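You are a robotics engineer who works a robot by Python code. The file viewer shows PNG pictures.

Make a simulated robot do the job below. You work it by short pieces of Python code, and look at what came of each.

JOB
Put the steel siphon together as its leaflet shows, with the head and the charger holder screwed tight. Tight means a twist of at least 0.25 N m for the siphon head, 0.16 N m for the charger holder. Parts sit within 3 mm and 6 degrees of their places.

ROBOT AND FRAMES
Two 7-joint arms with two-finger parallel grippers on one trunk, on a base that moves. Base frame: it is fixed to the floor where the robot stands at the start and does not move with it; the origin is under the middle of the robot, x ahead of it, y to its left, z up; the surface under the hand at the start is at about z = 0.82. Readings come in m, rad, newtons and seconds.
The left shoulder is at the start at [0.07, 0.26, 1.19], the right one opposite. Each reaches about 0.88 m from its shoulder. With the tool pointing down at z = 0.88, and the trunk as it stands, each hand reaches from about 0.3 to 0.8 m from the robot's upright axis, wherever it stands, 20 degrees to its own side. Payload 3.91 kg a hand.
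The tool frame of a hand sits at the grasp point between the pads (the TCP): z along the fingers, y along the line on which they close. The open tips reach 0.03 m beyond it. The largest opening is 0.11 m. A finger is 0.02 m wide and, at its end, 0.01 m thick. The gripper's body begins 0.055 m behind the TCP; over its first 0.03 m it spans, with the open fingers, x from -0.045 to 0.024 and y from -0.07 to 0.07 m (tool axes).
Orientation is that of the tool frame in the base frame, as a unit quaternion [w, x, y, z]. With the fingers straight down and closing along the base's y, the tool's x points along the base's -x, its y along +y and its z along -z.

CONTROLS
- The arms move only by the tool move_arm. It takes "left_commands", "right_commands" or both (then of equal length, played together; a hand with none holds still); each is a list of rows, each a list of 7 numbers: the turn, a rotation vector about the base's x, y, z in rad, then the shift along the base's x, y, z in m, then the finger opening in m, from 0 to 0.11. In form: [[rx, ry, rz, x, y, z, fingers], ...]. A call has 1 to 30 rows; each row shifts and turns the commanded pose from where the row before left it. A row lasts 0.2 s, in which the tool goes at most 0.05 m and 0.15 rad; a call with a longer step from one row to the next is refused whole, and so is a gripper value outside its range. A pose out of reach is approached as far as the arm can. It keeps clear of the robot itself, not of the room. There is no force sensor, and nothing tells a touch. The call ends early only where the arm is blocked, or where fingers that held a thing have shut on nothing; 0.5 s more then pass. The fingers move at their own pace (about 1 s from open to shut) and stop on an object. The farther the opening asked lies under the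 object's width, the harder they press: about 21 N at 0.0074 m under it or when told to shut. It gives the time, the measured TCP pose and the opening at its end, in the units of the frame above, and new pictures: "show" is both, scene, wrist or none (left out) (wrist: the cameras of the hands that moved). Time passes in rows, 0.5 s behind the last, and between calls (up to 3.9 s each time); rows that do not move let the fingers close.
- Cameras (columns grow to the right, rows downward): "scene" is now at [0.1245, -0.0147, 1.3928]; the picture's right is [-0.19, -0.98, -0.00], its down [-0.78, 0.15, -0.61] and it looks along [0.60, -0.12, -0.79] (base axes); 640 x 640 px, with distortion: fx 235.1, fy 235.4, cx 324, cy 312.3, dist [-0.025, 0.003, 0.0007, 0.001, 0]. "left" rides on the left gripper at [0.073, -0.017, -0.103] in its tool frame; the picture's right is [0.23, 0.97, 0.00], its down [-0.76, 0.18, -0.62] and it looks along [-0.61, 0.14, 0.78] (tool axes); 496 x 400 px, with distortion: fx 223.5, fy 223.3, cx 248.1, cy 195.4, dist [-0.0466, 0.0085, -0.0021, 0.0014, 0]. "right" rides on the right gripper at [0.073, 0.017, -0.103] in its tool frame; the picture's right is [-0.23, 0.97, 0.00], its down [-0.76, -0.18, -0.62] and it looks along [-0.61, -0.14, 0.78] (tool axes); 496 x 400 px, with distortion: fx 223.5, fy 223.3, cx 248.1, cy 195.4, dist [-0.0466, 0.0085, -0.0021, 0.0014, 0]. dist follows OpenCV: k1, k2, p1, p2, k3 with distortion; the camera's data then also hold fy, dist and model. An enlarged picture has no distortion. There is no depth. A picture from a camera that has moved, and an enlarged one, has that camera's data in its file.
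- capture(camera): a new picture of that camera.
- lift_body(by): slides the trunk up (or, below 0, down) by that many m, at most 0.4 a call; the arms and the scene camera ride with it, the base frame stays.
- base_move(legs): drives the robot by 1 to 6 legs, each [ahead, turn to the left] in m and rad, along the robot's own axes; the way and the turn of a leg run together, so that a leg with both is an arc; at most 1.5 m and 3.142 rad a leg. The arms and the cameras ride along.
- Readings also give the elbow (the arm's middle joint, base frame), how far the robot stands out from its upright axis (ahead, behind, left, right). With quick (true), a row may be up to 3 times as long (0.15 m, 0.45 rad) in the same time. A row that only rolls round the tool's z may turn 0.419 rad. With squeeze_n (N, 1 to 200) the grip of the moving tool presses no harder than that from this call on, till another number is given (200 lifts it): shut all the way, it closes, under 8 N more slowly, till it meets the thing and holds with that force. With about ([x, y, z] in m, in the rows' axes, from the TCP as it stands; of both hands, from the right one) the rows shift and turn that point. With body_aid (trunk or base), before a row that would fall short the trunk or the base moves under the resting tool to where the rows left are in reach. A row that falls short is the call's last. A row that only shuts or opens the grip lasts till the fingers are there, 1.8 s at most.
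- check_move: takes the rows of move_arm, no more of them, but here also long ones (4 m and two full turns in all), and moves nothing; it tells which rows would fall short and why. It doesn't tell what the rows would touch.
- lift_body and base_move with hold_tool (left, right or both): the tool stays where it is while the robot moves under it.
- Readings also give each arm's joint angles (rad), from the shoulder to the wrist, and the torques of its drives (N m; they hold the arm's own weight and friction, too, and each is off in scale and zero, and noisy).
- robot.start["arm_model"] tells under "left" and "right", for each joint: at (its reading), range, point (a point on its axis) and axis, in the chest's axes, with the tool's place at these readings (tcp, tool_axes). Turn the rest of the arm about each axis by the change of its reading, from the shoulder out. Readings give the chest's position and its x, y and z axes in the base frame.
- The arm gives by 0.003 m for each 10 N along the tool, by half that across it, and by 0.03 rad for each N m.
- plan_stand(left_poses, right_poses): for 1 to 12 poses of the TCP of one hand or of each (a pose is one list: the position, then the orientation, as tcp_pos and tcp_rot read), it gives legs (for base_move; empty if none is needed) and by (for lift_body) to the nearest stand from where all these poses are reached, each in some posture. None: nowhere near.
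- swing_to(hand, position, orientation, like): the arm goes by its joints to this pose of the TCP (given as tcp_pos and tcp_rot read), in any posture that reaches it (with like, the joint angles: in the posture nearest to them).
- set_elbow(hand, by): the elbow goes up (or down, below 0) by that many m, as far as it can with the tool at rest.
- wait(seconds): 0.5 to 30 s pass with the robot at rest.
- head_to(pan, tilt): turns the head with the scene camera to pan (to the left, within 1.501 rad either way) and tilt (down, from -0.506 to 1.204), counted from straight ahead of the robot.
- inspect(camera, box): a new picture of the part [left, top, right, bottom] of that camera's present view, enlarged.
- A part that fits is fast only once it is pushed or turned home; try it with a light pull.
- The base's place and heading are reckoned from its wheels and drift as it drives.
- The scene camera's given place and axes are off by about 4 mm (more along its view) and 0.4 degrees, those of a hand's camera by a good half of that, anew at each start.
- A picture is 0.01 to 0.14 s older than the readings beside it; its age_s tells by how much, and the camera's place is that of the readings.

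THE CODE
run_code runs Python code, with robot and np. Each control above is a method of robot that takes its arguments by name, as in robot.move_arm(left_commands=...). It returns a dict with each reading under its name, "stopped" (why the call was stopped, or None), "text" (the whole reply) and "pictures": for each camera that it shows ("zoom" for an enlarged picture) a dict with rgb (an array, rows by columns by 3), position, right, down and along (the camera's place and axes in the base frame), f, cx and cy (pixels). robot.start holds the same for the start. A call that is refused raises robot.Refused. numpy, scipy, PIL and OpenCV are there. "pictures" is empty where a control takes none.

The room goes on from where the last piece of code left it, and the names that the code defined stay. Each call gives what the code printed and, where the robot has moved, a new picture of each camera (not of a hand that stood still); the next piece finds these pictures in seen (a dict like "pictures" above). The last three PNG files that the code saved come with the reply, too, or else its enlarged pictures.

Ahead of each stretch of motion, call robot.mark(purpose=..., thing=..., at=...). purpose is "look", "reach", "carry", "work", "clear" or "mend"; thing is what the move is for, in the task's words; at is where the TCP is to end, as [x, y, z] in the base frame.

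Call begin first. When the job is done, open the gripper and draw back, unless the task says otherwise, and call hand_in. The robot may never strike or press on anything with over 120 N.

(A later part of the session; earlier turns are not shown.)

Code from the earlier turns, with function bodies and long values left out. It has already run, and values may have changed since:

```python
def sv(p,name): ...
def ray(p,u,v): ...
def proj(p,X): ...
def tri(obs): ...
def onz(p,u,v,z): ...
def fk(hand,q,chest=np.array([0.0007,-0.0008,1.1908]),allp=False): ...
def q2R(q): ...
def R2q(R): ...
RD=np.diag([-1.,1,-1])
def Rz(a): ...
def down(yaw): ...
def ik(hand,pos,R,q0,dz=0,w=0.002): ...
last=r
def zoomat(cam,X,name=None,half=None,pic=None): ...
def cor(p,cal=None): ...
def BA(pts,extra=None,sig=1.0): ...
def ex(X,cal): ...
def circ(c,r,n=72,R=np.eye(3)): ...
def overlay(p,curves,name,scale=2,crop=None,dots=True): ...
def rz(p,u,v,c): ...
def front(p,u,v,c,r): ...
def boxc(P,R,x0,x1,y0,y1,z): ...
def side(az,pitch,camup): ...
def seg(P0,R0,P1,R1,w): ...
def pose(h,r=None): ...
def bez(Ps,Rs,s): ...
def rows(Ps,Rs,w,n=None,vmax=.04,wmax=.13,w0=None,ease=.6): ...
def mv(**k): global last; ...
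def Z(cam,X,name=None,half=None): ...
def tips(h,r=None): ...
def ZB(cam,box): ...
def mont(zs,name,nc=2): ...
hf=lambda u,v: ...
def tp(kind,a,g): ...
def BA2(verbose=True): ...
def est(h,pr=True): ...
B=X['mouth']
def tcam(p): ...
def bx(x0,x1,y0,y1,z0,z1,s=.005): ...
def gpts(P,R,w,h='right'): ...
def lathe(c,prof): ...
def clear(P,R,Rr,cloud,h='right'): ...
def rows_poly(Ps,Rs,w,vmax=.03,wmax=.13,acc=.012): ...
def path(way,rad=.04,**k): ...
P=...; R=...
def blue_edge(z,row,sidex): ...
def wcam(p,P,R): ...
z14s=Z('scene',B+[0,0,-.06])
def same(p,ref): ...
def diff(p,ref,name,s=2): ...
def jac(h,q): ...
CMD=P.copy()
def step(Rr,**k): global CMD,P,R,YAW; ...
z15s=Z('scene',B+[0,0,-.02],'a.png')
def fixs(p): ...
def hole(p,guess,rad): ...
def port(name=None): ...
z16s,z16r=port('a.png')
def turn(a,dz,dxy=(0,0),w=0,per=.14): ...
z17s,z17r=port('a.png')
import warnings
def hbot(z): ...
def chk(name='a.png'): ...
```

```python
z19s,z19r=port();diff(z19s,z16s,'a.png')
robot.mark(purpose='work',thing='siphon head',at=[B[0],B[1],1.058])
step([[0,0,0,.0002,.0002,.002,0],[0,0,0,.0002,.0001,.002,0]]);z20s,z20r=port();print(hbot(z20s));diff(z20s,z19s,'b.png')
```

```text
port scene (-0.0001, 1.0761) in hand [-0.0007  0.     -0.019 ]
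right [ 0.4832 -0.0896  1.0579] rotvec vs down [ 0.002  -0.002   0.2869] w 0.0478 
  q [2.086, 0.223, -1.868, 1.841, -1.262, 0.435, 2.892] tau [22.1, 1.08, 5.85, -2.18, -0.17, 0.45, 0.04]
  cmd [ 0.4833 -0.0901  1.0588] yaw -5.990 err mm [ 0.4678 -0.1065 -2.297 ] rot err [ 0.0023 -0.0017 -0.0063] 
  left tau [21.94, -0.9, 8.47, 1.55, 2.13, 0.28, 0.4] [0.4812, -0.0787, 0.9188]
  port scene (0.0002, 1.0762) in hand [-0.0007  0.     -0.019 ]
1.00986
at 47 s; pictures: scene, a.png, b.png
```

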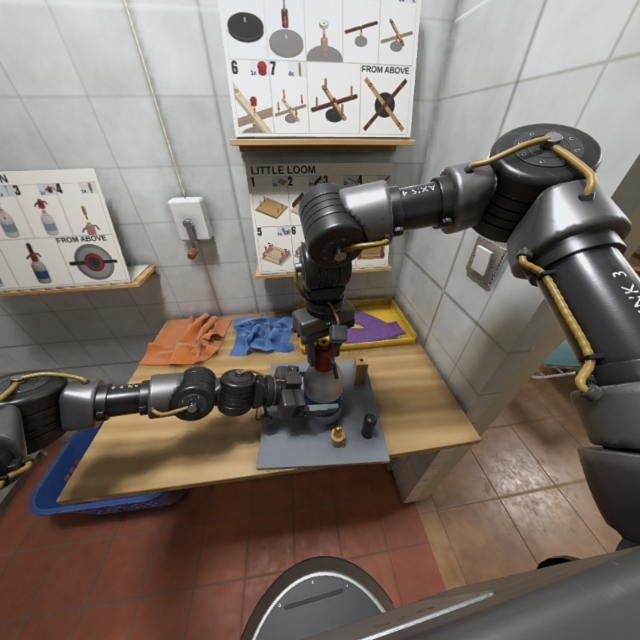

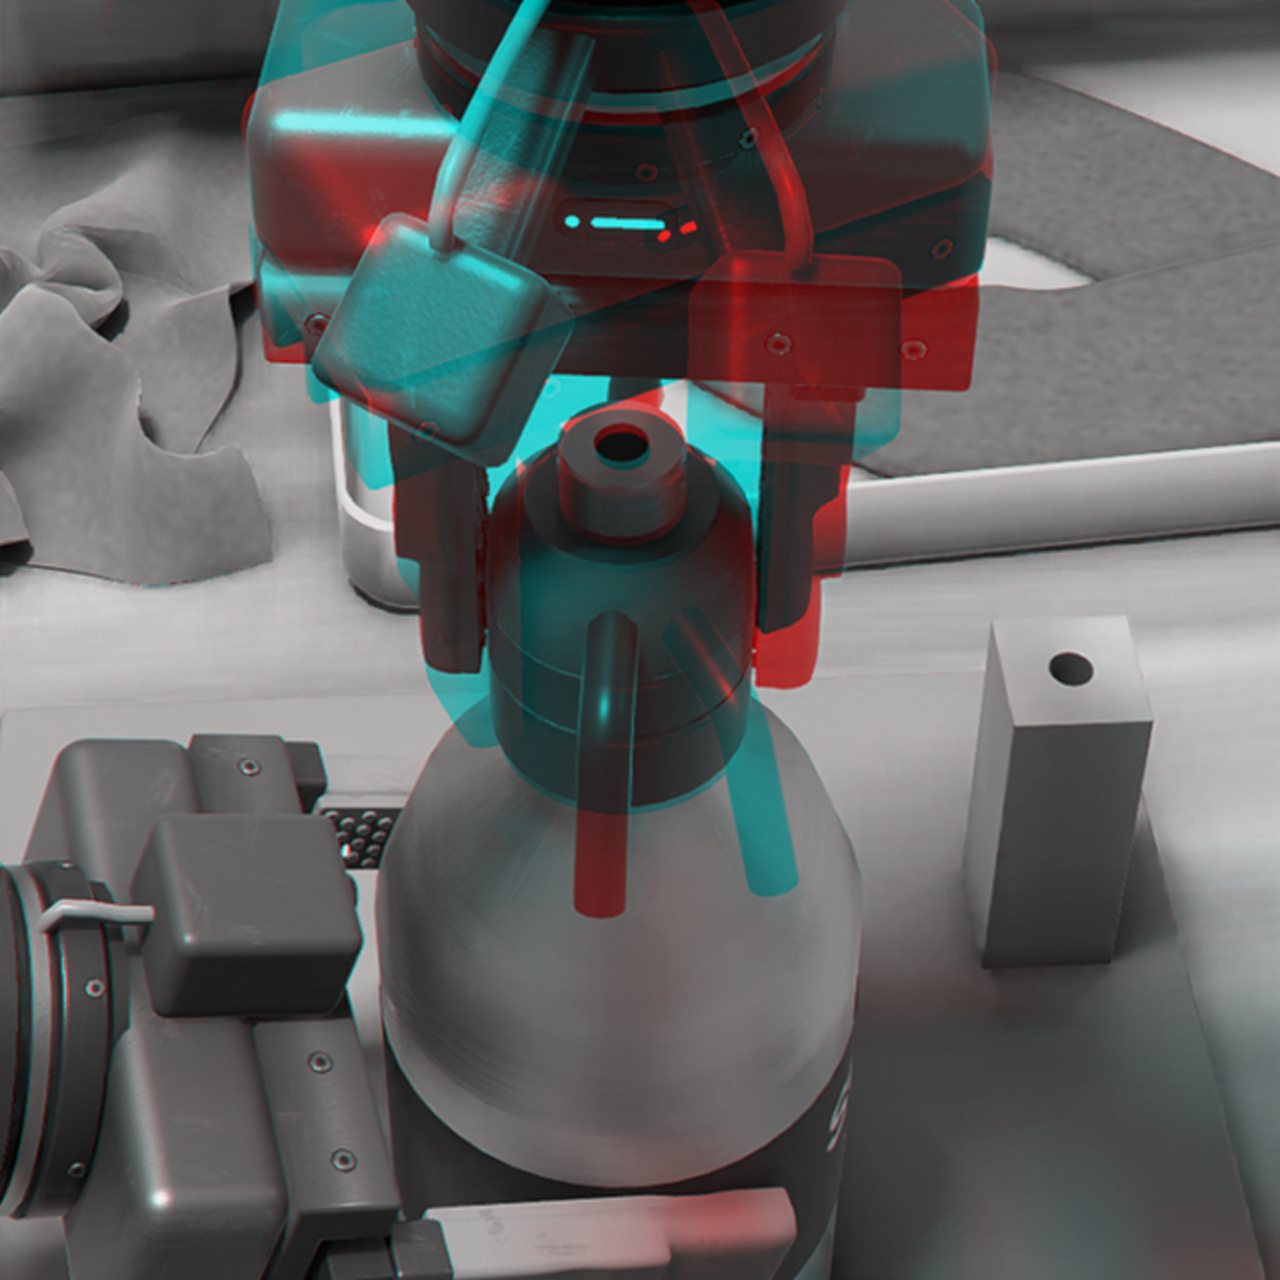

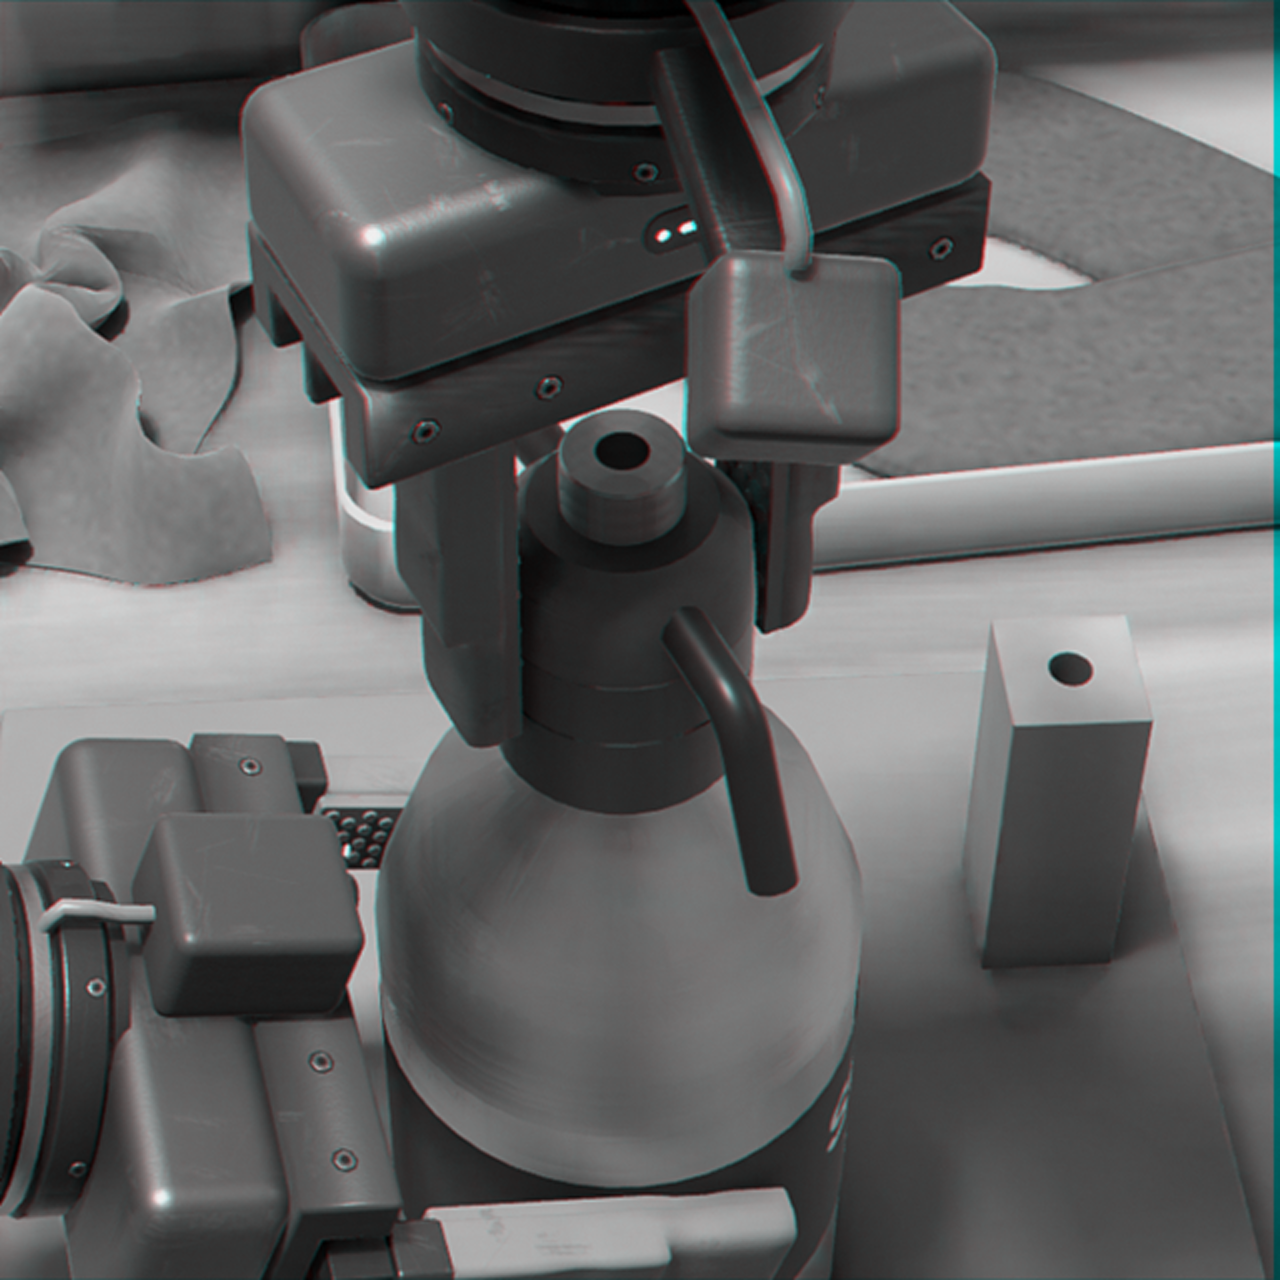

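```python
def rewind(a,wopen,up,dz=0):
    n=int(np.ceil(a/.41))+1;prof=np.r_[.5,np.ones(n-2),.5];prof*=a/prof.sum()
    Rr=[[0,0,0,0,0,0,wopen]]
    if up: Rr+=[[0,0,0,0,0,up*.45,wopen],[0,0,0,0,0,up*.55,wopen]]
    Rr+=[[0,0,x,0,0,0,wopen] for x in prof]
    if up or dz: Rr+=[[0,0,0,0,0,(dz-up)*f,wopen] for f in ((.25,.5,.25) if up else (1,))]
    return Rr
Rr=rewind(5.70,.072,.035,-.0026)
c=robot.check_move(right_commands=np.array(Rr).tolist());print(len(Rr),c['text'])
if 'every row' in c['text']:
    robot.mark(purpose='reach',thing='siphon head',at=[B[0],B[1],1.056])
    step(Rr);z21s,z21r=port('a.png');sv(z21r,'b.png')
```

```text
21 every row is in reach
right [ 0.4843 -0.0903  1.0547] rotvec vs down [ 0.004  -0.002  -0.2912] w 0.0715 
  q [2.33, 0.105, -2.274, 1.894, -0.773, 0.541, -2.683] tau [19.44, 1.71, 3.23, -3.85, 0.03, 0.13, -0.01]
  cmd [ 0.4833 -0.0901  1.0562] yaw -0.290 err mm [ 0.0947  0.1234 -0.9197] rot err [ 0.0037 -0.0026 -0.0012] 
  left tau [21.45, -1.73, 8.91, 1.8, 2.22, 0.36, 0.32] [0.4813, -0.0787, 0.9188]
  port scene (0.0004, 1.0759) in hand [-0.0035 -0.0003 -0.019 ]
at 52 s; pictures: scene, right, a.png, b.png
```

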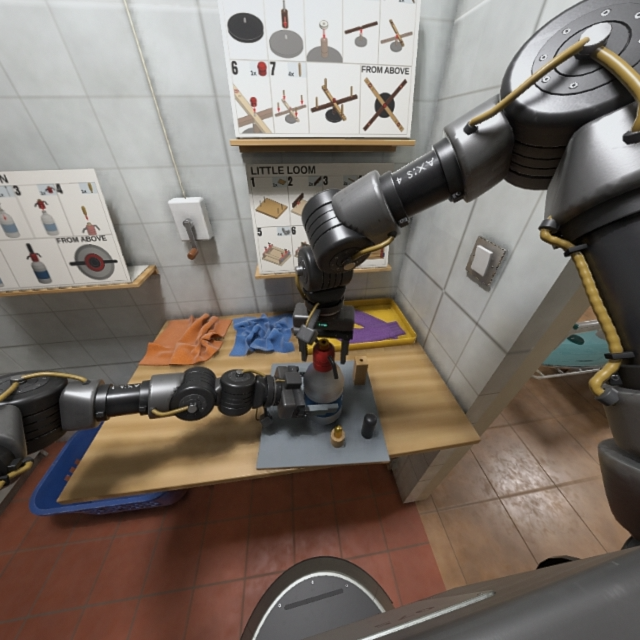

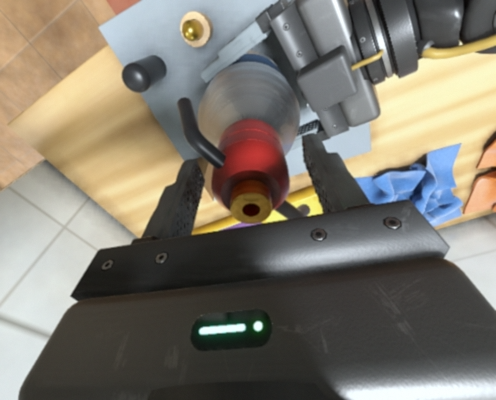

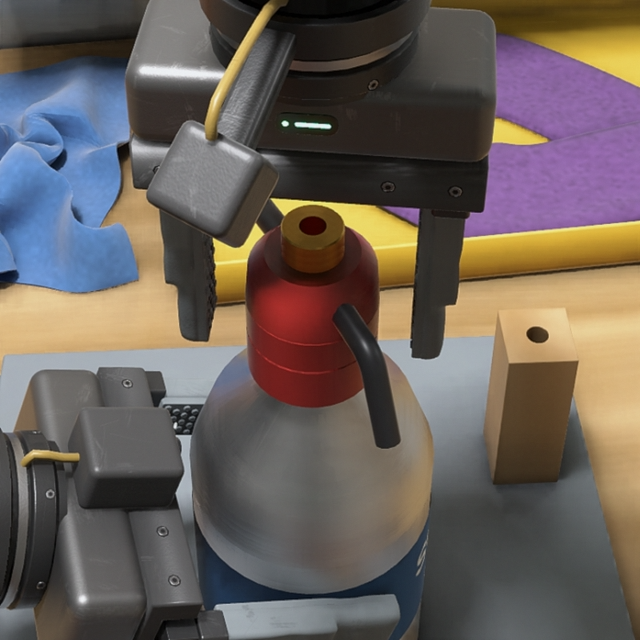

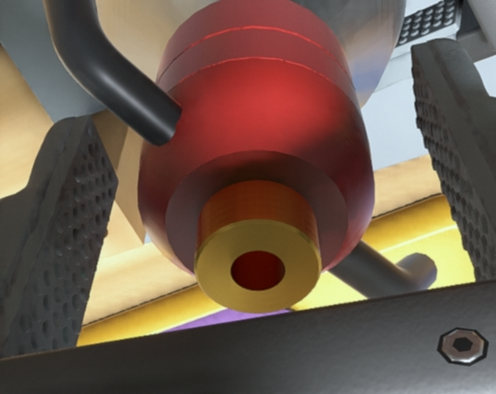

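```python
step([[0,0,0,0,0,0,0]]);print(last['right_width'])
robot.mark(purpose='work',thing='siphon head',at=[B[0],B[1],1.053])
for i in range(9):
    turn(.6,-.0003,per=.149);z=chk()
    if last['stopped'] or last['right_joint torques'][6]>.14: break
zr=Z('right',P,'b.png',half=80)
```

```text
right [ 0.4848 -0.0905  1.0544] rotvec vs down [ 0.004  -0.002  -0.2912] w 0.0476 
  q [2.328, 0.105, -2.276, 1.892, -0.773, 0.541, -2.684] tau [19.77, 1.91, 3.08, -3.77, 0.05, 0.0, 0.0]
  cmd [ 0.4833 -0.0901  1.0562] yaw -0.290 err mm [ 0.6443 -0.146  -1.2839] rot err [ 0.0037 -0.0026 -0.0012] 
  left tau [21.7, -1.97, 8.65, 2.21, 2.13, 0.51, 0.35] [0.4813, -0.0787, 0.9188]
0.0476
right [ 0.4847 -0.0904  1.0542] rotvec vs down [ 0.0041 -0.0041 -0.8951] w 0.0476 
  q [2.286, 0.133, -2.201, 1.885, -0.871, 0.522, -2.108] tau [18.34, 1.73, 3.4, -3.54, 0.04, -0.01, 0.08]
  cmd [ 0.4833 -0.0901  1.0559] yaw -0.890 err mm [ 0.3866 -0.5134 -1.6672] rot err [ 0.0019 -0.0053 -0.0051] 
  left tau [21.4, -2.04, 8.8, 1.77, 2.19, 0.66, 0.3] [0.4813, -0.0787, 0.9188]
  head bottom 1.00953
right [ 0.4839 -0.0905  1.0549] rotvec vs down [ 0.     -0.0044 -1.4902] w 0.0476 
  q [2.255, 0.152, -2.143, 1.878, -0.942, 0.511, -1.529] tau [19.73, 1.08, 3.68, -3.96, -0.11, 0.11, 0.01]
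  cmd [ 0.4833 -0.0901  1.0556] yaw -1.490 err mm [ 0.0039  0.1045 -0.4604] rot err [-0.0027 -0.0029 -0.0002] 
  left tau [21.62, -2.13, 8.72, 1.82, 2.22, 0.6, 0.21] [0.4813, -0.0787, 0.9188]
  head bottom 1.00988
right [ 0.4839 -0.0904  1.0547] rotvec vs down [-0.     -0.0048 -2.0899] w 0.0476 
  q [2.218, 0.168, -2.087, 1.869, -1.014, 0.497, -0.951] tau [18.83, 1.42, 4.07, -3.24, 0.1, -0.19, 0.06]
  cmd [ 0.4833 -0.0901  1.0553] yaw -2.090 err mm [-0.3241 -0.1598 -0.4908] rot err [-0.0035 -0.002   0.0001] 
  left tau [20.76, -1.64, 9.12, 2.21, 2.39, 0.81, 0.26] [0.4813, -0.0787, 0.9188]
  head bottom 1.00993
right [ 0.4839 -0.0904  1.0545] rotvec vs down [-0.0028 -0.0055 -2.6899] w 0.0476 
  q [2.185, 0.182, -2.037, 1.859, -1.077, 0.485, -0.365] tau [19.06, 0.98, 4.23, -2.99, 0.09, -0.02, 0.05]
  cmd [ 0.4833 -0.0901  1.055 ] yaw -2.690 err mm [-0.0714 -0.6969 -0.6605] rot err [-0.0043  0.0011  0.0001] 
  left tau [21.69, -2.06, 8.8, 2.74, 2.0, 0.67, 0.4] [0.4813, -0.0786, 0.9188]
  head bottom 1.00959
right [ 0.4827 -0.0894  1.0539] rotvec vs down [0.     0.006  2.9954] w 0.0476 
  q [2.14, 0.201, -1.965, 1.85, -1.159, 0.464, 0.209] tau [18.39, 1.35, 3.41, -2.49, -0.41, 0.04, 0.04]
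  cmd [ 0.4833 -0.0901  1.0547] yaw -3.290 err mm [-0.1775 -0.5659 -0.6702] rot err [-0.004   0.0003  0.0022] 
  left tau [21.72, -1.97, 8.67, 1.98, 2.03, 0.72, 0.31] [0.4813, -0.0787, 0.9188]
  head bottom 1.00953
right [ 0.4828 -0.0894  1.0537] rotvec vs down [0.0051 0.0026 2.3899] w 0.0476 
  q [2.103, 0.213, -1.911, 1.841, -1.218, 0.447, 0.799] tau [18.56, 0.5, 4.04, -2.29, -0.02, -0.07, 0.05]
  cmd [ 0.4833 -0.0901  1.0544] yaw -3.890 err mm [-0.1828  0.4314 -0.5774] rot err [-0.0004  0.0045 -0.0033] 
  left tau [21.49, -2.55, 8.7, 2.32, 2.09, 0.75, 0.41] [0.4813, -0.0787, 0.9188]
  head bottom 1.00832
right [ 0.4828 -0.0894  1.0535] rotvec vs down [0.0046 0.0023 1.7905] w 0.0476 
  q [2.107, 0.213, -1.915, 1.843, -1.213, 0.449, 1.4] tau [18.4, 0.41, 4.13, -2.37, 0.07, 0.04, 0.04]
  cmd [ 0.4833 -0.0901  1.0541] yaw -4.490 err mm [-0.2701  0.3688 -0.7567] rot err [ 0.0009  0.0044 -0.0026] 
  left tau [22.03, -2.36, 9.07, 2.13, 2.09, 0.6, 0.36] [0.4812, -0.0786, 0.9188]
  head bottom 1.00838
right [ 0.4824 -0.0889  1.0525] rotvec vs down [ 0.0042 -0.0021  1.1882] w 0.0476 
  q [2.108, 0.216, -1.922, 1.848, -1.201, 0.445, 2.005] tau [18.58, 0.63, 3.54, -2.17, -0.52, 0.18, 0.05]
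  cmd [ 0.4833 -0.0901  1.0538] yaw -5.090 err mm [-0.77    0.0872 -0.9135] rot err [ 0.0044  0.0006 -0.005 ] 
  left tau [21.88, -1.67, 8.84, 2.28, 2.13, 0.65, 0.28] [0.4812, -0.0787, 0.9188]
  head bottom 1.00775
right [ 0.4824 -0.0888  1.0523] rotvec vs down [0.0041 0.     0.5904] w 0.0476 
  q [2.08, 0.223, -1.874, 1.843, -1.253, 0.429, 2.592] tau [17.51, -0.21, 3.52, -1.98, -0.12, 0.05, 0.03]
  cmd [ 0.4833 -0.0901  1.0535] yaw -5.690 err mm [-0.0267  0.5646 -0.808 ] rot err [ 0.0038  0.0012 -0.0028] 
  left tau [21.86, -1.95, 9.22, 2.53, 2.08, 0.55, 0.36] [0.4812, -0.0787, 0.9188]
  head bottom 1.00841
at 66 s; pictures: scene, right, a.png, b.png
```

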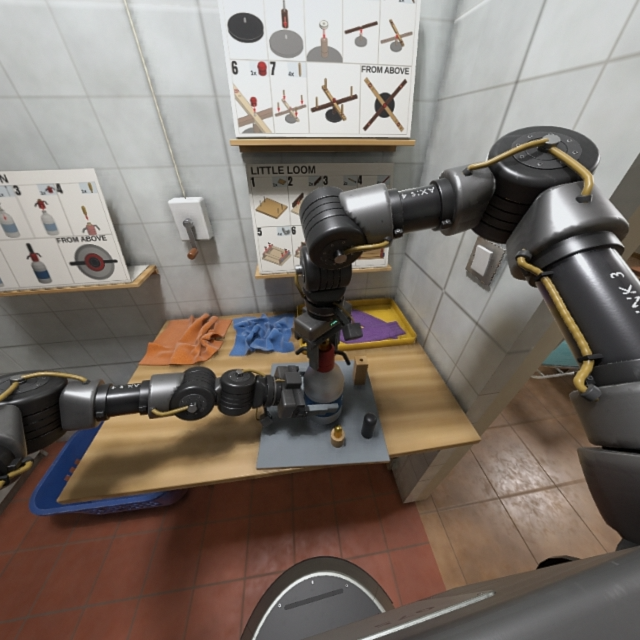

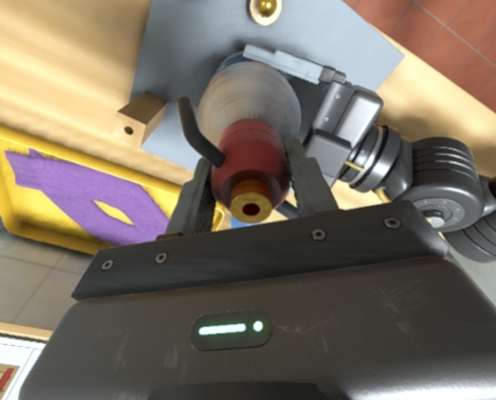

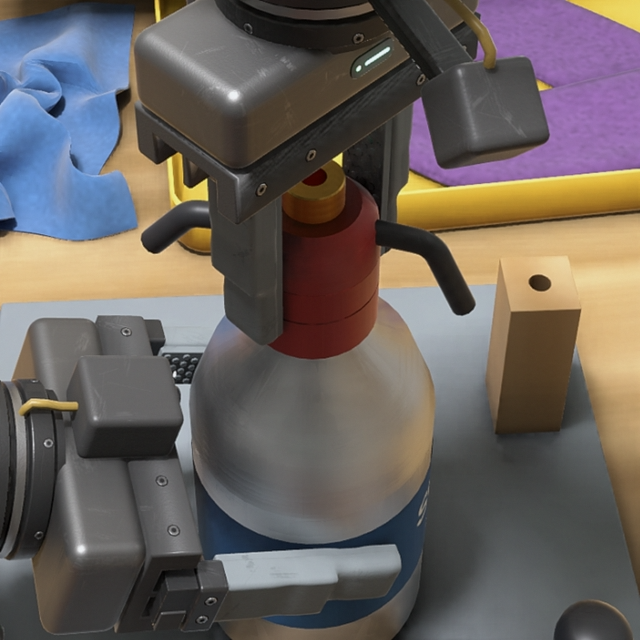

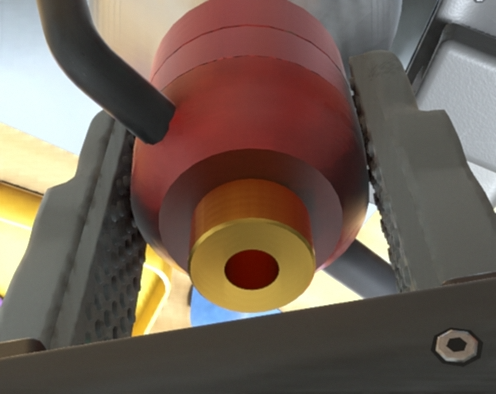

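```python
turn(.29,-.0001,per=.149)
if last['right_joint torques'][6]<.12:
    Rr=rewind(4.33,.072,.037,.0005)
    c=robot.check_move(right_commands=np.array(Rr).tolist());print(len(Rr),c['text'])
    if 'every row' in c['text']:
        robot.mark(purpose='reach',thing='siphon head',at=[B[0],B[1],1.053])
        step(Rr);z22s,z22r=port('a.png');sv(z22r,'b.png');print(hbot(z22s))
```

```text
right [ 0.4824 -0.0888  1.0522] rotvec vs down [ 0.004  -0.002   0.2991] w 0.0476 
  q [2.101, 0.218, -1.906, 1.848, -1.216, 0.44, 2.894] tau [17.6, 0.09, 3.47, -2.03, -0.08, -0.08, 0.04]
  cmd [ 0.4833 -0.0901  1.0534] yaw -5.980 err mm [-1.0022  0.7916 -0.5071] rot err [ 0.0043 -0.0014 -0.0041] 
  left tau [21.55, -2.27, 8.86, 2.51, 2.16, 0.69, 0.41] [0.4812, -0.0787, 0.9188]
18 every row is in reach
right [ 0.4828 -0.0909  1.0488] rotvec vs down [ 0.0045 -0.0045 -1.6571] w 0.0714 
  q [2.278, 0.131, -2.203, 1.89, -0.871, 0.51, -1.342] tau [19.49, 1.24, 3.76, -3.74, 0.07, 0.23, 0.0]
  cmd [ 0.4833 -0.0901  1.0539] yaw -1.650 err mm [-0.884   0.1692 -5.1447] rot err [-0.0002 -0.0057 -0.0071] 
  left tau [21.23, -1.95, 9.26, 1.47, 2.2, 0.5, 0.39] [0.4812, -0.0787, 0.9188]
  port scene None in hand [-0.0063 -0.0002 -0.019 ]
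1.00797
at 71 s; pictures: scene, right, a.png, b.png
```

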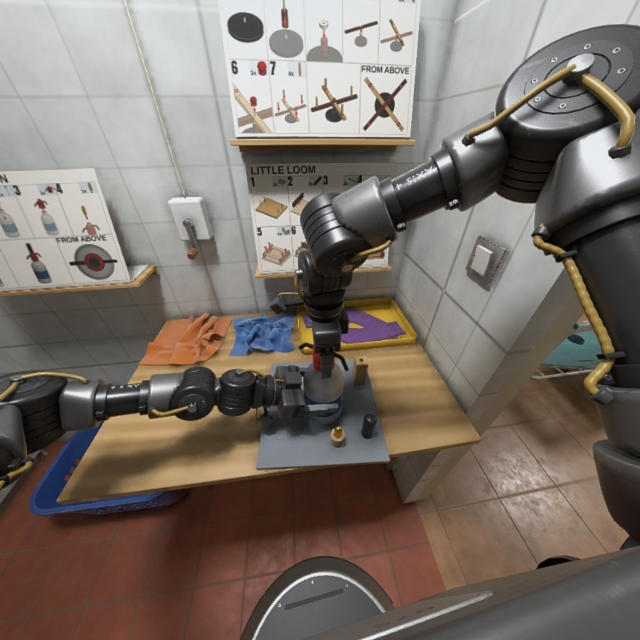

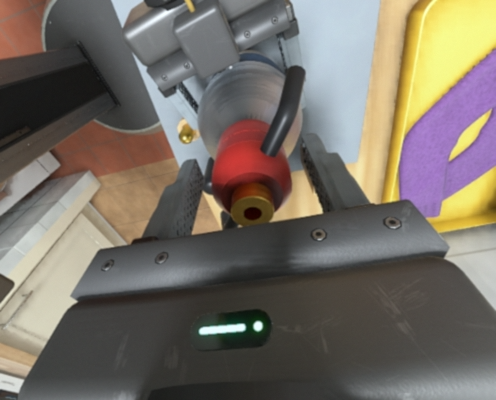

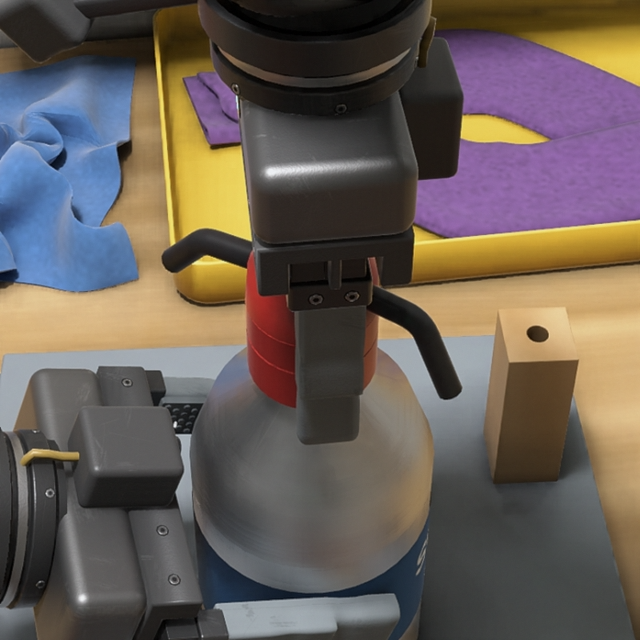

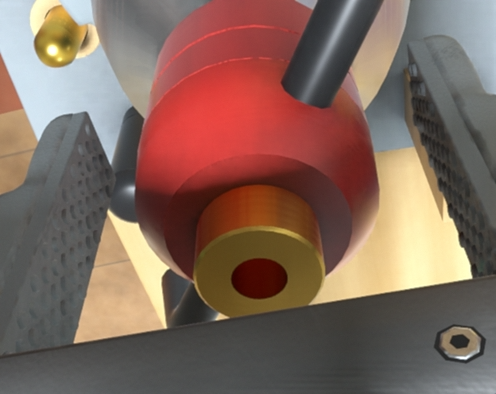

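```python
CMD[2]=P[2]+.0005
step([[0,0,0,0,0,0,0]])
robot.mark(purpose='work',thing='siphon head',at=[B[0],B[1],1.048])
z23r=Z('right',P,half=80);z23s=chk()
for i in range(7):
    turn(.595,-.00021,per=.149);z=chk()
    if last['stopped'] or last['right_joint torques'][6]>.14: break
zr=Z('right',P,half=80);diff(zr,z23r,'b.png')
```

```text
right [ 0.4831 -0.0894  1.0486] rotvec vs down [ 0.0045 -0.0045 -1.6571] w 0.0477 
  q [2.278, 0.129, -2.203, 1.89, -0.871, 0.51, -1.34] tau [20.45, 1.16, 4.28, -3.28, 0.13, 0.65, -0.05]
  cmd [ 0.4833 -0.0901  1.0492] yaw -1.650 err mm [-0.6157 -0.3821 -0.4042] rot err [-0.0002 -0.0057 -0.0071] 
  left tau [21.96, -1.01, 9.07, 0.71, 2.05, 0.05, 0.41] [0.4811, -0.0787, 0.9188]
  head bottom 1.00736
right [ 0.4835 -0.0895  1.0492] rotvec vs down [-0.0025 -0.005  -2.2483] w 0.0477 
  q [2.231, 0.155, -2.129, 1.874, -0.965, 0.497, -0.778] tau [23.25, 2.55, 5.01, -4.54, -0.18, 0.15, -0.03]
  cmd [ 0.4833 -0.0901  1.049 ] yaw -2.245 err mm [ 0.4474 -0.1384 -0.1977] rot err [-0.0045  0.0001 -0.0033] 
  left tau [21.58, -1.0, 8.47, 1.89, 1.81, 0.35, 0.36] [0.4814, -0.0788, 0.9189]
  head bottom 1.00863
right [ 0.4839 -0.0894  1.0491] rotvec vs down [-0.0058 -0.0086 -2.8445] w 0.0477 
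  q [2.197, 0.171, -2.073, 1.864, -1.033, 0.489, -0.204] tau [22.76, 1.52, 5.26, -4.69, -0.09, -0.08, 0.05]
  cmd [ 0.4833 -0.0901  1.0488] yaw -2.840 err mm [ 0.5427  0.192  -0.3297] rot err [-0.0065  0.0031 -0.0045] 
  left tau [19.57, -1.63, 7.94, 2.15, 1.65, 0.78, 0.37] [0.4816, -0.0787, 0.9189]
  head bottom 1.00934
right [ 0.484  -0.0897  1.049 ] rotvec vs down [0.0115 0.0029 2.8484] w 0.0477 
  q [2.157, 0.19, -2.014, 1.855, -1.103, 0.469, 0.37] tau [23.01, 1.94, 5.79, -4.27, -0.19, -0.13, 0.04]
  cmd [ 0.4833 -0.0901  1.0486] yaw -3.435 err mm [ 0.6867 -0.266   0.3306] rot err [-0.0008  0.0082  0.0003] 
  left tau [19.76, -1.99, 7.46, 1.86, 1.25, 0.78, 0.34] [0.4816, -0.0789, 0.919]
  head bottom 1.00773
right [ 0.4838 -0.0898  1.0487] rotvec vs down [0.01   0.0025 2.2501] w 0.0477 
  q [2.121, 0.206, -1.958, 1.85, -1.164, 0.452, 0.953] tau [22.41, 1.62, 5.28, -3.78, -0.35, -0.18, 0.01]
  cmd [ 0.4833 -0.0901  1.0484] yaw -4.030 err mm [-0.035  -0.1494  0.033 ] rot err [ 0.0016  0.0081 -0.0031] 
  left tau [19.71, -1.96, 7.34, 2.27, 1.28, 0.78, 0.38] [0.4814, -0.0789, 0.9189]
  head bottom 1.00769
right [ 0.4839 -0.0897  1.0481] rotvec vs down [0.009  0.0022 1.6571] w 0.0477 
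  q [2.089, 0.22, -1.908, 1.847, -1.218, 0.433, 1.532] tau [22.03, 2.1, 5.07, -3.32, -0.66, -0.09, 0.05]
  cmd [ 0.4833 -0.0901  1.0482] yaw -4.625 err mm [ 0.3326 -0.091  -0.5847] rot err [ 0.0039  0.0072 -0.0011] 
  left tau [19.98, -1.65, 7.43, 2.48, 1.23, 0.71, 0.41] [0.4813, -0.079, 0.919]
  head bottom 1.00745
right [ 0.4837 -0.0892  1.0478] rotvec vs down [0.0063 0.0021 1.0606] w 0.0477 
  q [2.094, 0.216, -1.913, 1.85, -1.21, 0.433, 2.133] tau [23.31, 1.15, 6.25, -3.56, -0.04, 0.05, -0.06]
  cmd [ 0.4833 -0.0901  1.048 ] yaw -5.220 err mm [-0.0251  0.0988 -0.3416] rot err [ 0.0042  0.0048 -0.0026] 
  left tau [19.83, -1.81, 7.84, 2.02, 1.58, 0.59, 0.38] [0.4813, -0.0787, 0.9189]
  head bottom 1.00735
right [ 0.4841 -0.0896  1.0477] rotvec vs down [0.0081 0.002  0.4681] w 0.0477 
  q [2.101, 0.216, -1.925, 1.85, -1.196, 0.436, 2.728] tau [24.2, 1.11, 6.11, -3.44, -0.24, -0.09, 0.01]
  cmd [ 0.4833 -0.0901  1.0477] yaw -5.815 err mm [0.1501 0.2124 0.0388] rot err [ 0.0073  0.0038 -0.0001] 
  left tau [19.56, -1.46, 7.72, 2.46, 1.5, 0.65, 0.25] [0.4814, -0.0789, 0.919]
  head bottom 1.00783
at 81 s; pictures: scene, right, a.png, b.png
```

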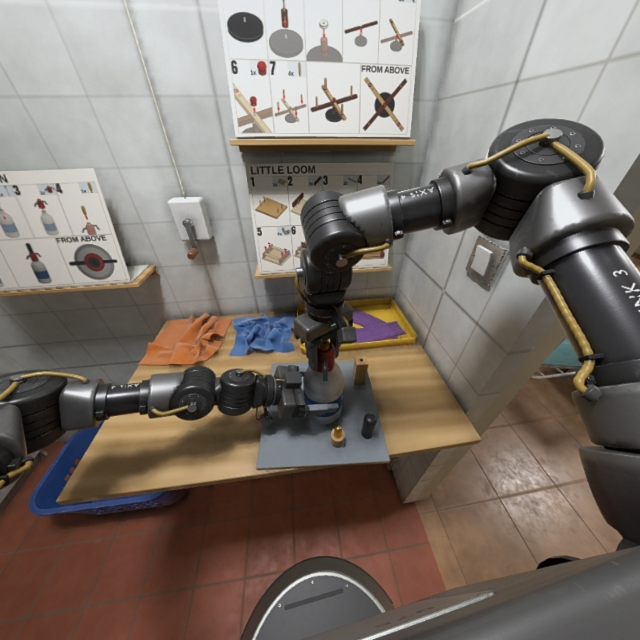

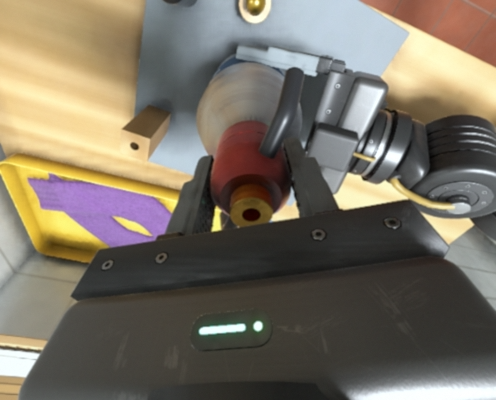

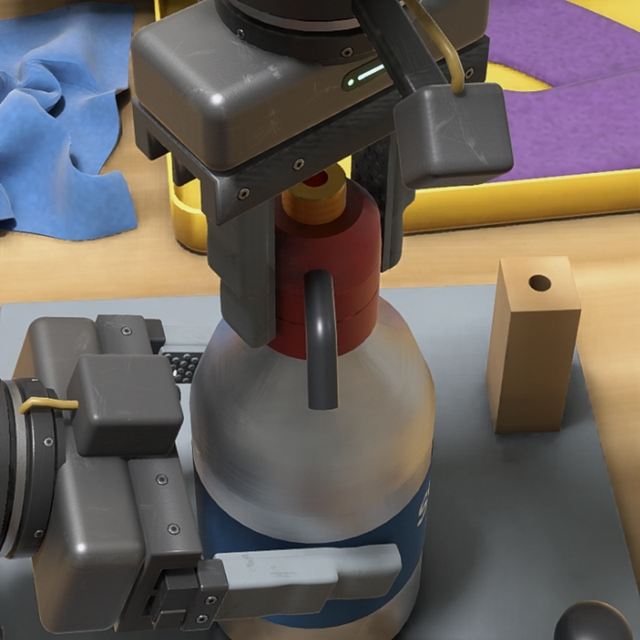

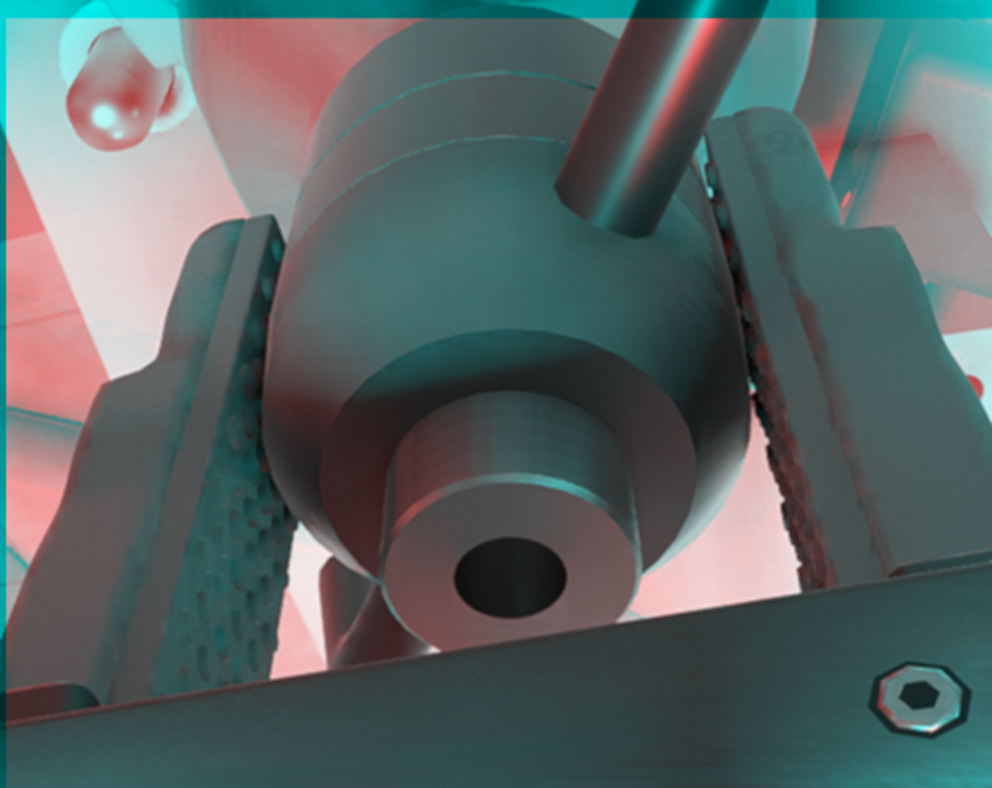

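```python
step([[0,0,-.07,0,0,-.0013,0]]*2);z=chk()
if last['right_joint torques'][6]<.12:
    Rr=rewind(5.70,.072,.037,.003)
    Rr=Rr[:-3]+[[0,0,0,0,0,-.034*f,.072] for f in (.2,.35,.27,.13,.05)]
    c=robot.check_move(right_commands=np.array(Rr).tolist());print(len(Rr),c['text'])
    if 'every row' in c['text']:
        robot.mark(purpose='reach',thing='siphon head',at=[B[0],B[1],1.05])
        step(Rr);z24s,z24r=port('a.png');sv(z24r,'b.png');print(hbot(z24s))
```

```text
right [ 0.4834 -0.0903  1.047 ] rotvec vs down [0.006  0.     0.3293] w 0.0477 
  q [2.089, 0.218, -1.908, 1.852, -1.215, 0.426, 2.868] tau [19.86, 1.01, 4.8, -3.02, -0.1, -0.06, 0.03]
  cmd [ 0.4833 -0.0901  1.0451] yaw -5.955 err mm [-0.3188 -0.075   1.4464] rot err [0.0059 0.001  0.0011] 
  left tau [21.6, -2.52, 9.13, 2.19, 2.13, 0.82, 0.58] [0.4811, -0.0786, 0.9188]
  head bottom 1.00717
23 every row is in reach
right [ 0.4863 -0.0882  1.0825] rotvec vs down [ 0.0241 -0.014  -0.2487] w 0.0723 
  q [2.386, 0.119, -2.267, 1.873, -0.77, 0.599, -2.738] tau [15.61, 1.27, 1.6, -3.13, 0.1, -0.01, -0.01]
STOPPED stopped in row 23 (right hand): the arm was blocked; the commanded pose is now the measured one
  cmd [ 0.4833 -0.0901  1.0481] yaw -0.255 err mm [ 2.41    1.6542 35.0059] rot err [ 0.022  -0.0169  0.0063] 
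  left tau [21.96, 1.06, 8.71, -1.24, 2.18, -0.69, 0.42] [0.4815, -0.0785, 0.9188]
  port scene None in hand None
1.01009
at 88 s; pictures: scene, right, a.png, b.png
```

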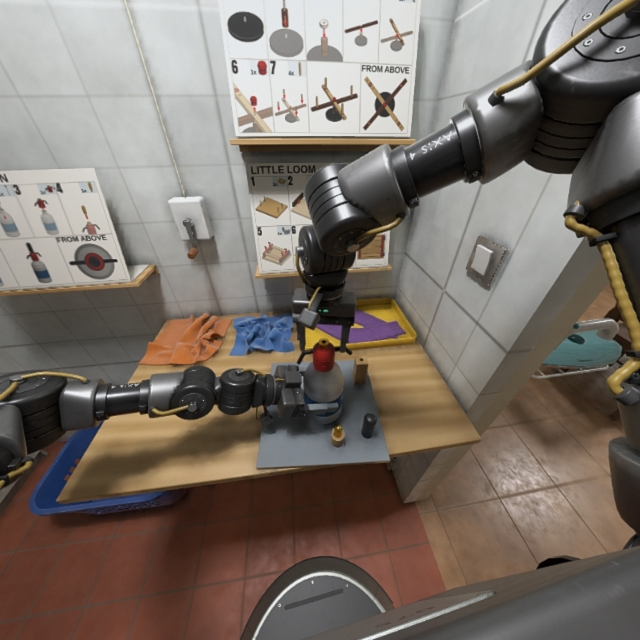

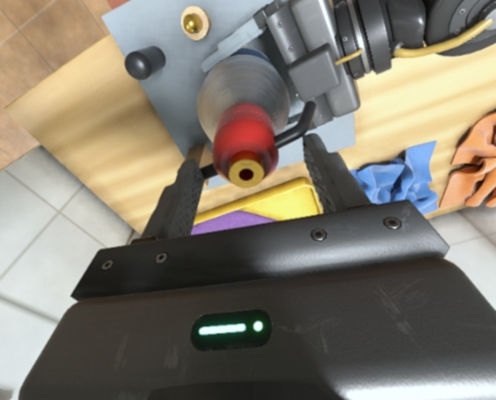

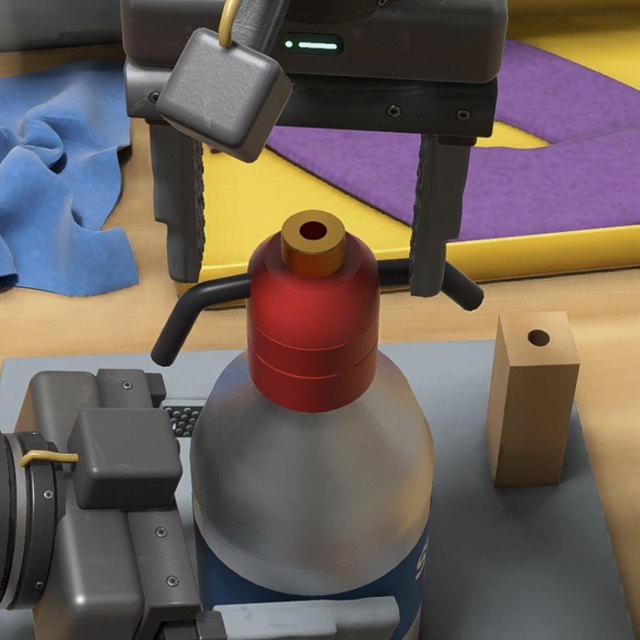

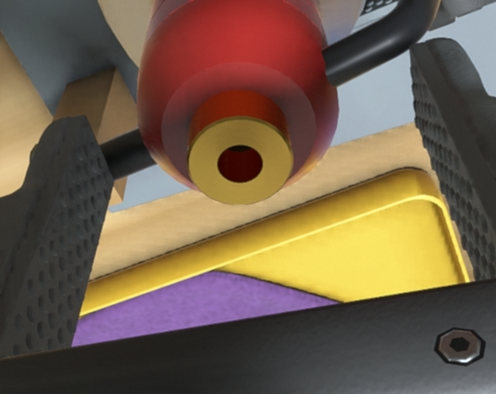

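```python
print(last['text'])
YAW=-.255
robot.mark(purpose='mend',thing='siphon head',at=[.4833,-.0901,1.097])
mv(right_commands=rows([P,[.4833,-.0901,1.097]],[R,down(YAW)],.072,n=3))
P,R=est('right');print(last['left_joint torques'],last['left_tcp_pos'],last['chest position'])
z25s=Z('scene',B+[0,0,-.03],'a.png');z25r=Z('right',B+[0,0,.03],'b.png',half=100);print(hbot(z25s))
z25b=Z('scene',B+[0,0,-.06]);diff(z25b,z14s,'c.png')
```

```text
time_s: 87.5
left_tcp_pos: [0.4815, -0.0785, 0.9188]
left_tcp_rot: [0.424, 0.553, 0.601, -0.391]
left_width: 0.0931
left_joint angles: [1.302, 0.424, -1.838, 1.813, -0.047, -0.002, 1.225]
left_joint torques: [21.96, 1.06, 8.71, -1.24, 2.18, -0.69, 0.42]
left_elbow: [0.4122, 0.3873, 1.0882]
right_tcp_pos: [0.4863, -0.0882, 1.0825]
right_tcp_rot: [0.007, 0.124, 0.992, 0.012]
right_width: 0.0723
right_joint angles: [2.386, 0.119, -2.267, 1.873, -0.77, 0.599, -2.738]
right_joint torques: [15.61, 1.27, 1.6, -3.13, 0.1, -0.01, -0.01]
right_elbow: [0.3439, -0.28, 1.4476]
right joints allow a turn about the tool's z of: [5.76, -0.349]
trunk travel left (down, up): [-0.701, 0.239]
robot x, y, heading: [0.0009, -0.0045, 0.001]
stands out: [0.544, 0.284, 0.457, 0.354]
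chest position: [-0.0007, 0.0009, 1.1883]
chest axes: [[1.0, 0.0003, 0.0006], [-0.0003, 1.0, -0.0001], [-0.0006, 0.0001, 1.0]]
head pan, tilt: [-0.199, 0.649]
stopped in row 23 (right hand): the arm was blocked; the commanded pose is now the measured one
right [ 0.4856 -0.0902  1.0917] rotvec vs down [ 0.      0.     -0.2586] w 0.0724 
  q [2.402, 0.108, -2.269, 1.855, -0.789, 0.642, -2.745] tau [19.33, 1.83, 3.2, -4.1, 0.06, 0.12, 0.04]
est right [ 0.4854 -0.0904  1.0922] | tcp [ 0.4856 -0.0902  1.0917] fk [ 0.4855 -0.0905  1.0926] cam [ 0.4851 -0.0906  1.0924]
[22.36, -0.44, 8.95, -0.77, 2.2, -0.44, 0.31] [0.4819, -0.0786, 0.919] [-0.0001, 0.0001, 1.1901]
1.0094
at 89 s; pictures: scene, right, a.png, b.png, c.png
```

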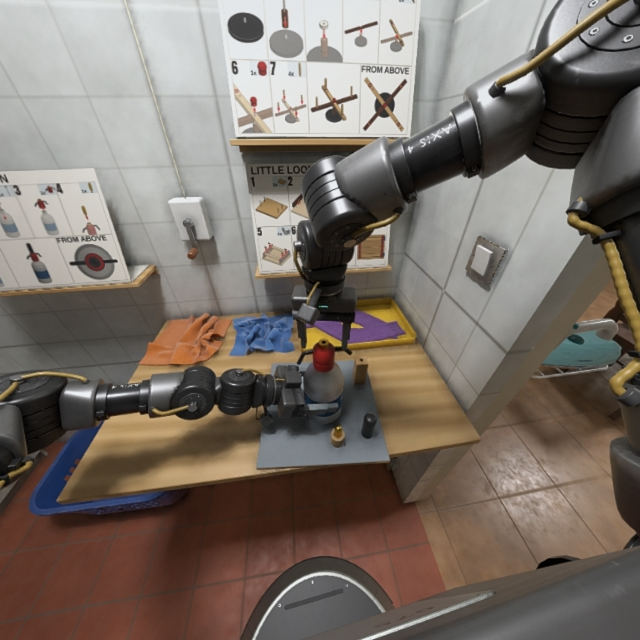

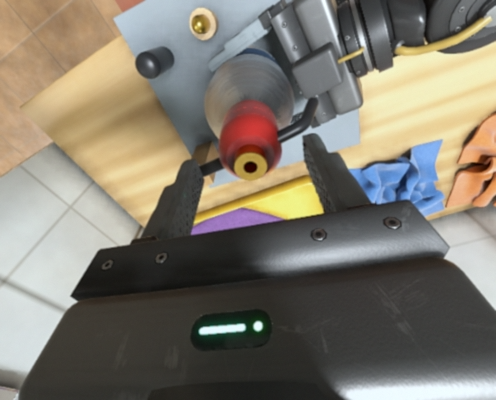

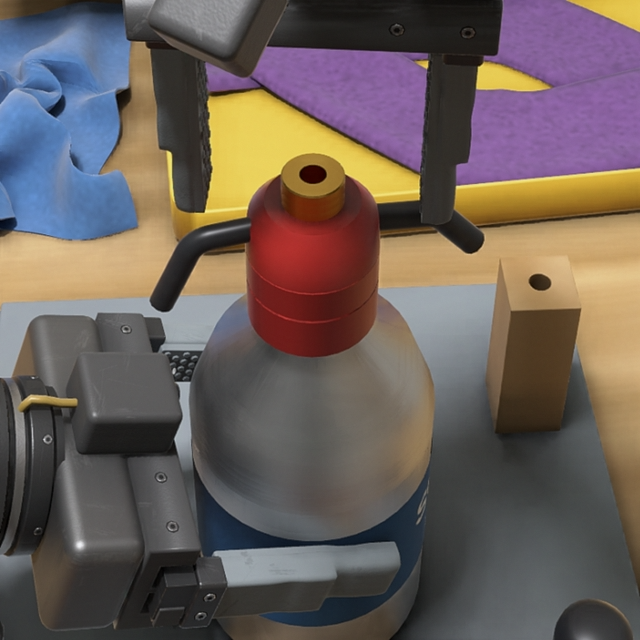

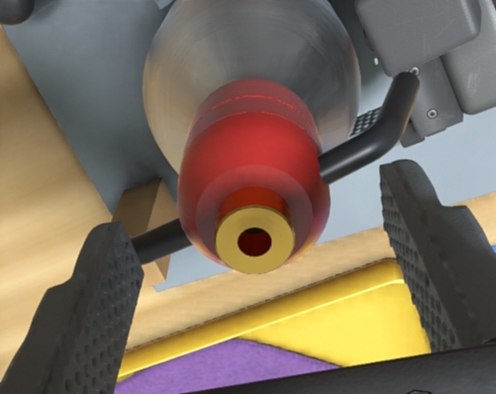

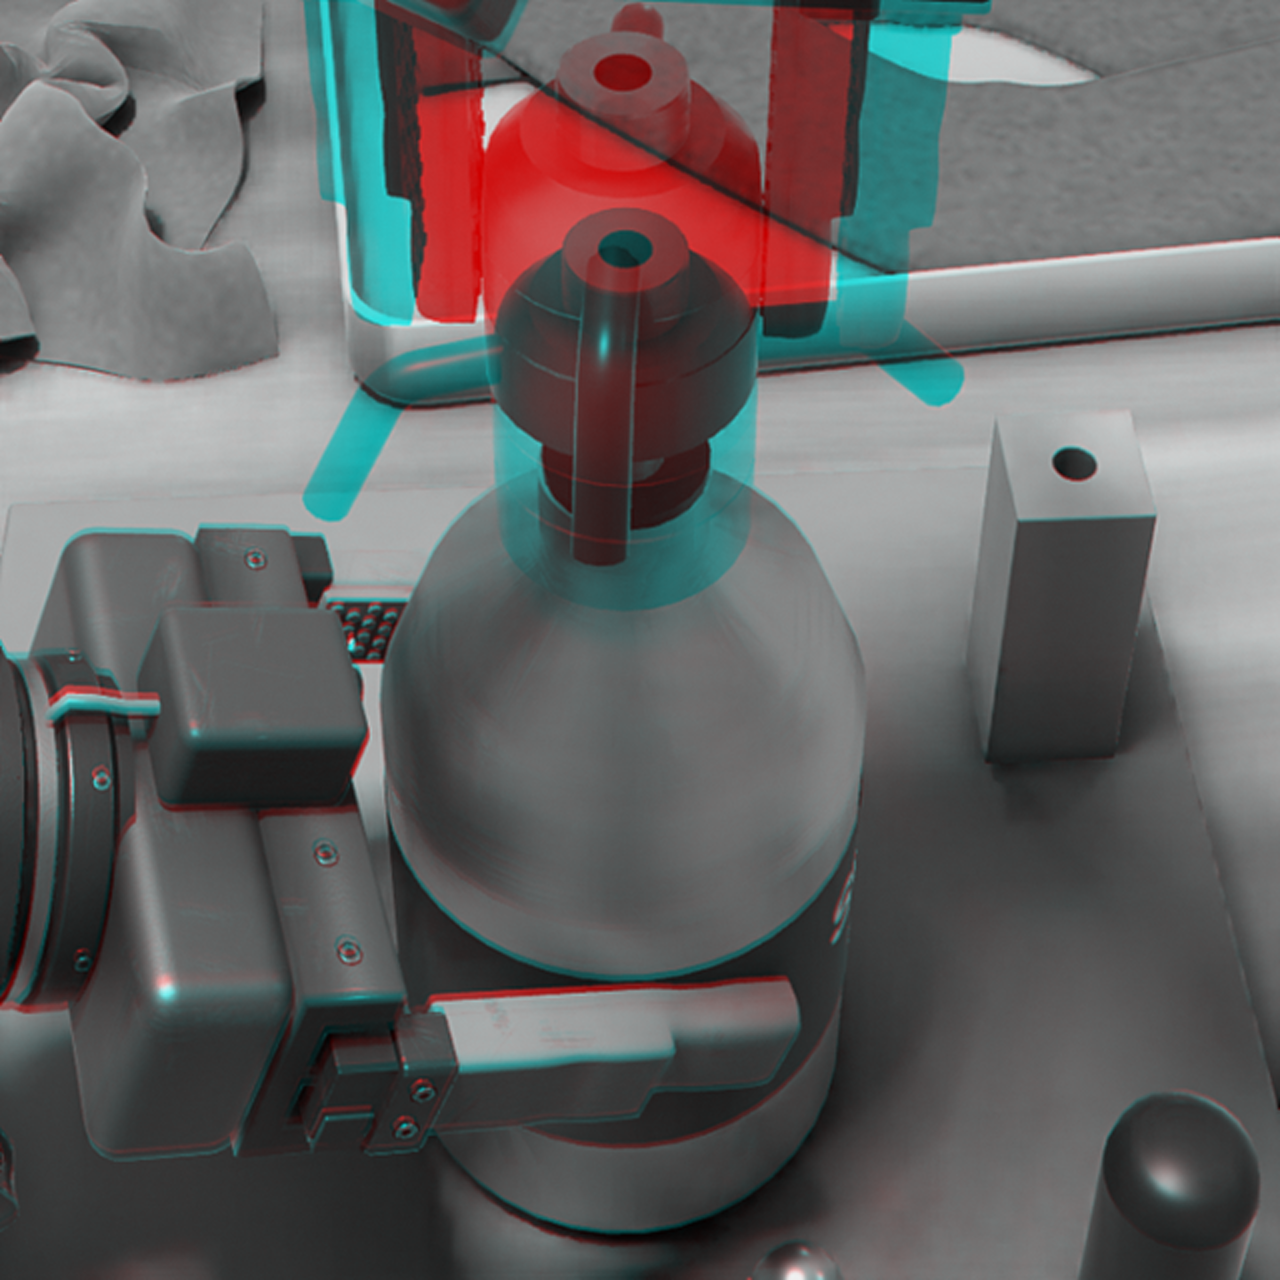

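```python
wc=wcam(z25r,P,R);a=onz(wc,360,152,1.048);b=onz(wc,150,247,1.048);az=np.arctan2(*(a-b)[1::-1]);psi=az-np.pi
pc=onz(wc,255,242,1.0745);print(a,b,az,psi,'port',pc,rz(fixs(z25s),313,174.5,B))
newyaw=psi+.45;tg=np.array([.4840,-.0902,1.0555])
Rr=rows([P,[tg[0],tg[1],P[2]]],[down(YAW),down(newyaw)],.072,wmax=.145,ease=.3)+rows([[0,0,P[2]],[0,0,tg[2]]],[RD]*2,.072,n=5)
robot.mark(purpose='mend',thing='siphon head',at=tg.tolist())
CMD=P.copy();step(Rr);z26s,z26r=port('a.png');sv(z26r,'b.png')
```

```text
[ 0.4871 -0.0552  1.048 ] [ 0.4853 -0.1283  1.048 ] 1.546931869929422 -1.594660783660371 port [ 0.4853 -0.0895  1.0745] (0.0003, 1.0754)
right [ 0.481  -0.0897  1.0549] rotvec vs down [ 0.     -0.0042 -1.1477] w 0.0724 
  q [2.274, 0.14, -2.178, 1.883, -0.902, 0.518, -1.859] tau [19.93, 1.29, 3.78, -3.28, 0.05, 0.11, 0.02]
  cmd [ 0.484  -0.0902  1.0555] yaw -1.145 err mm [-2.9152  0.2876 -0.8264] rot err [-0.0022 -0.0034 -0.0031] 
  left tau [21.61, -0.49, 9.22, -1.1, 2.21, -0.4, 0.31] [0.483, -0.0788, 0.9202]
  port scene None in hand [-0.0012  0.0028 -0.019 ]
at 92 s; pictures: scene, right, a.png, b.png
```

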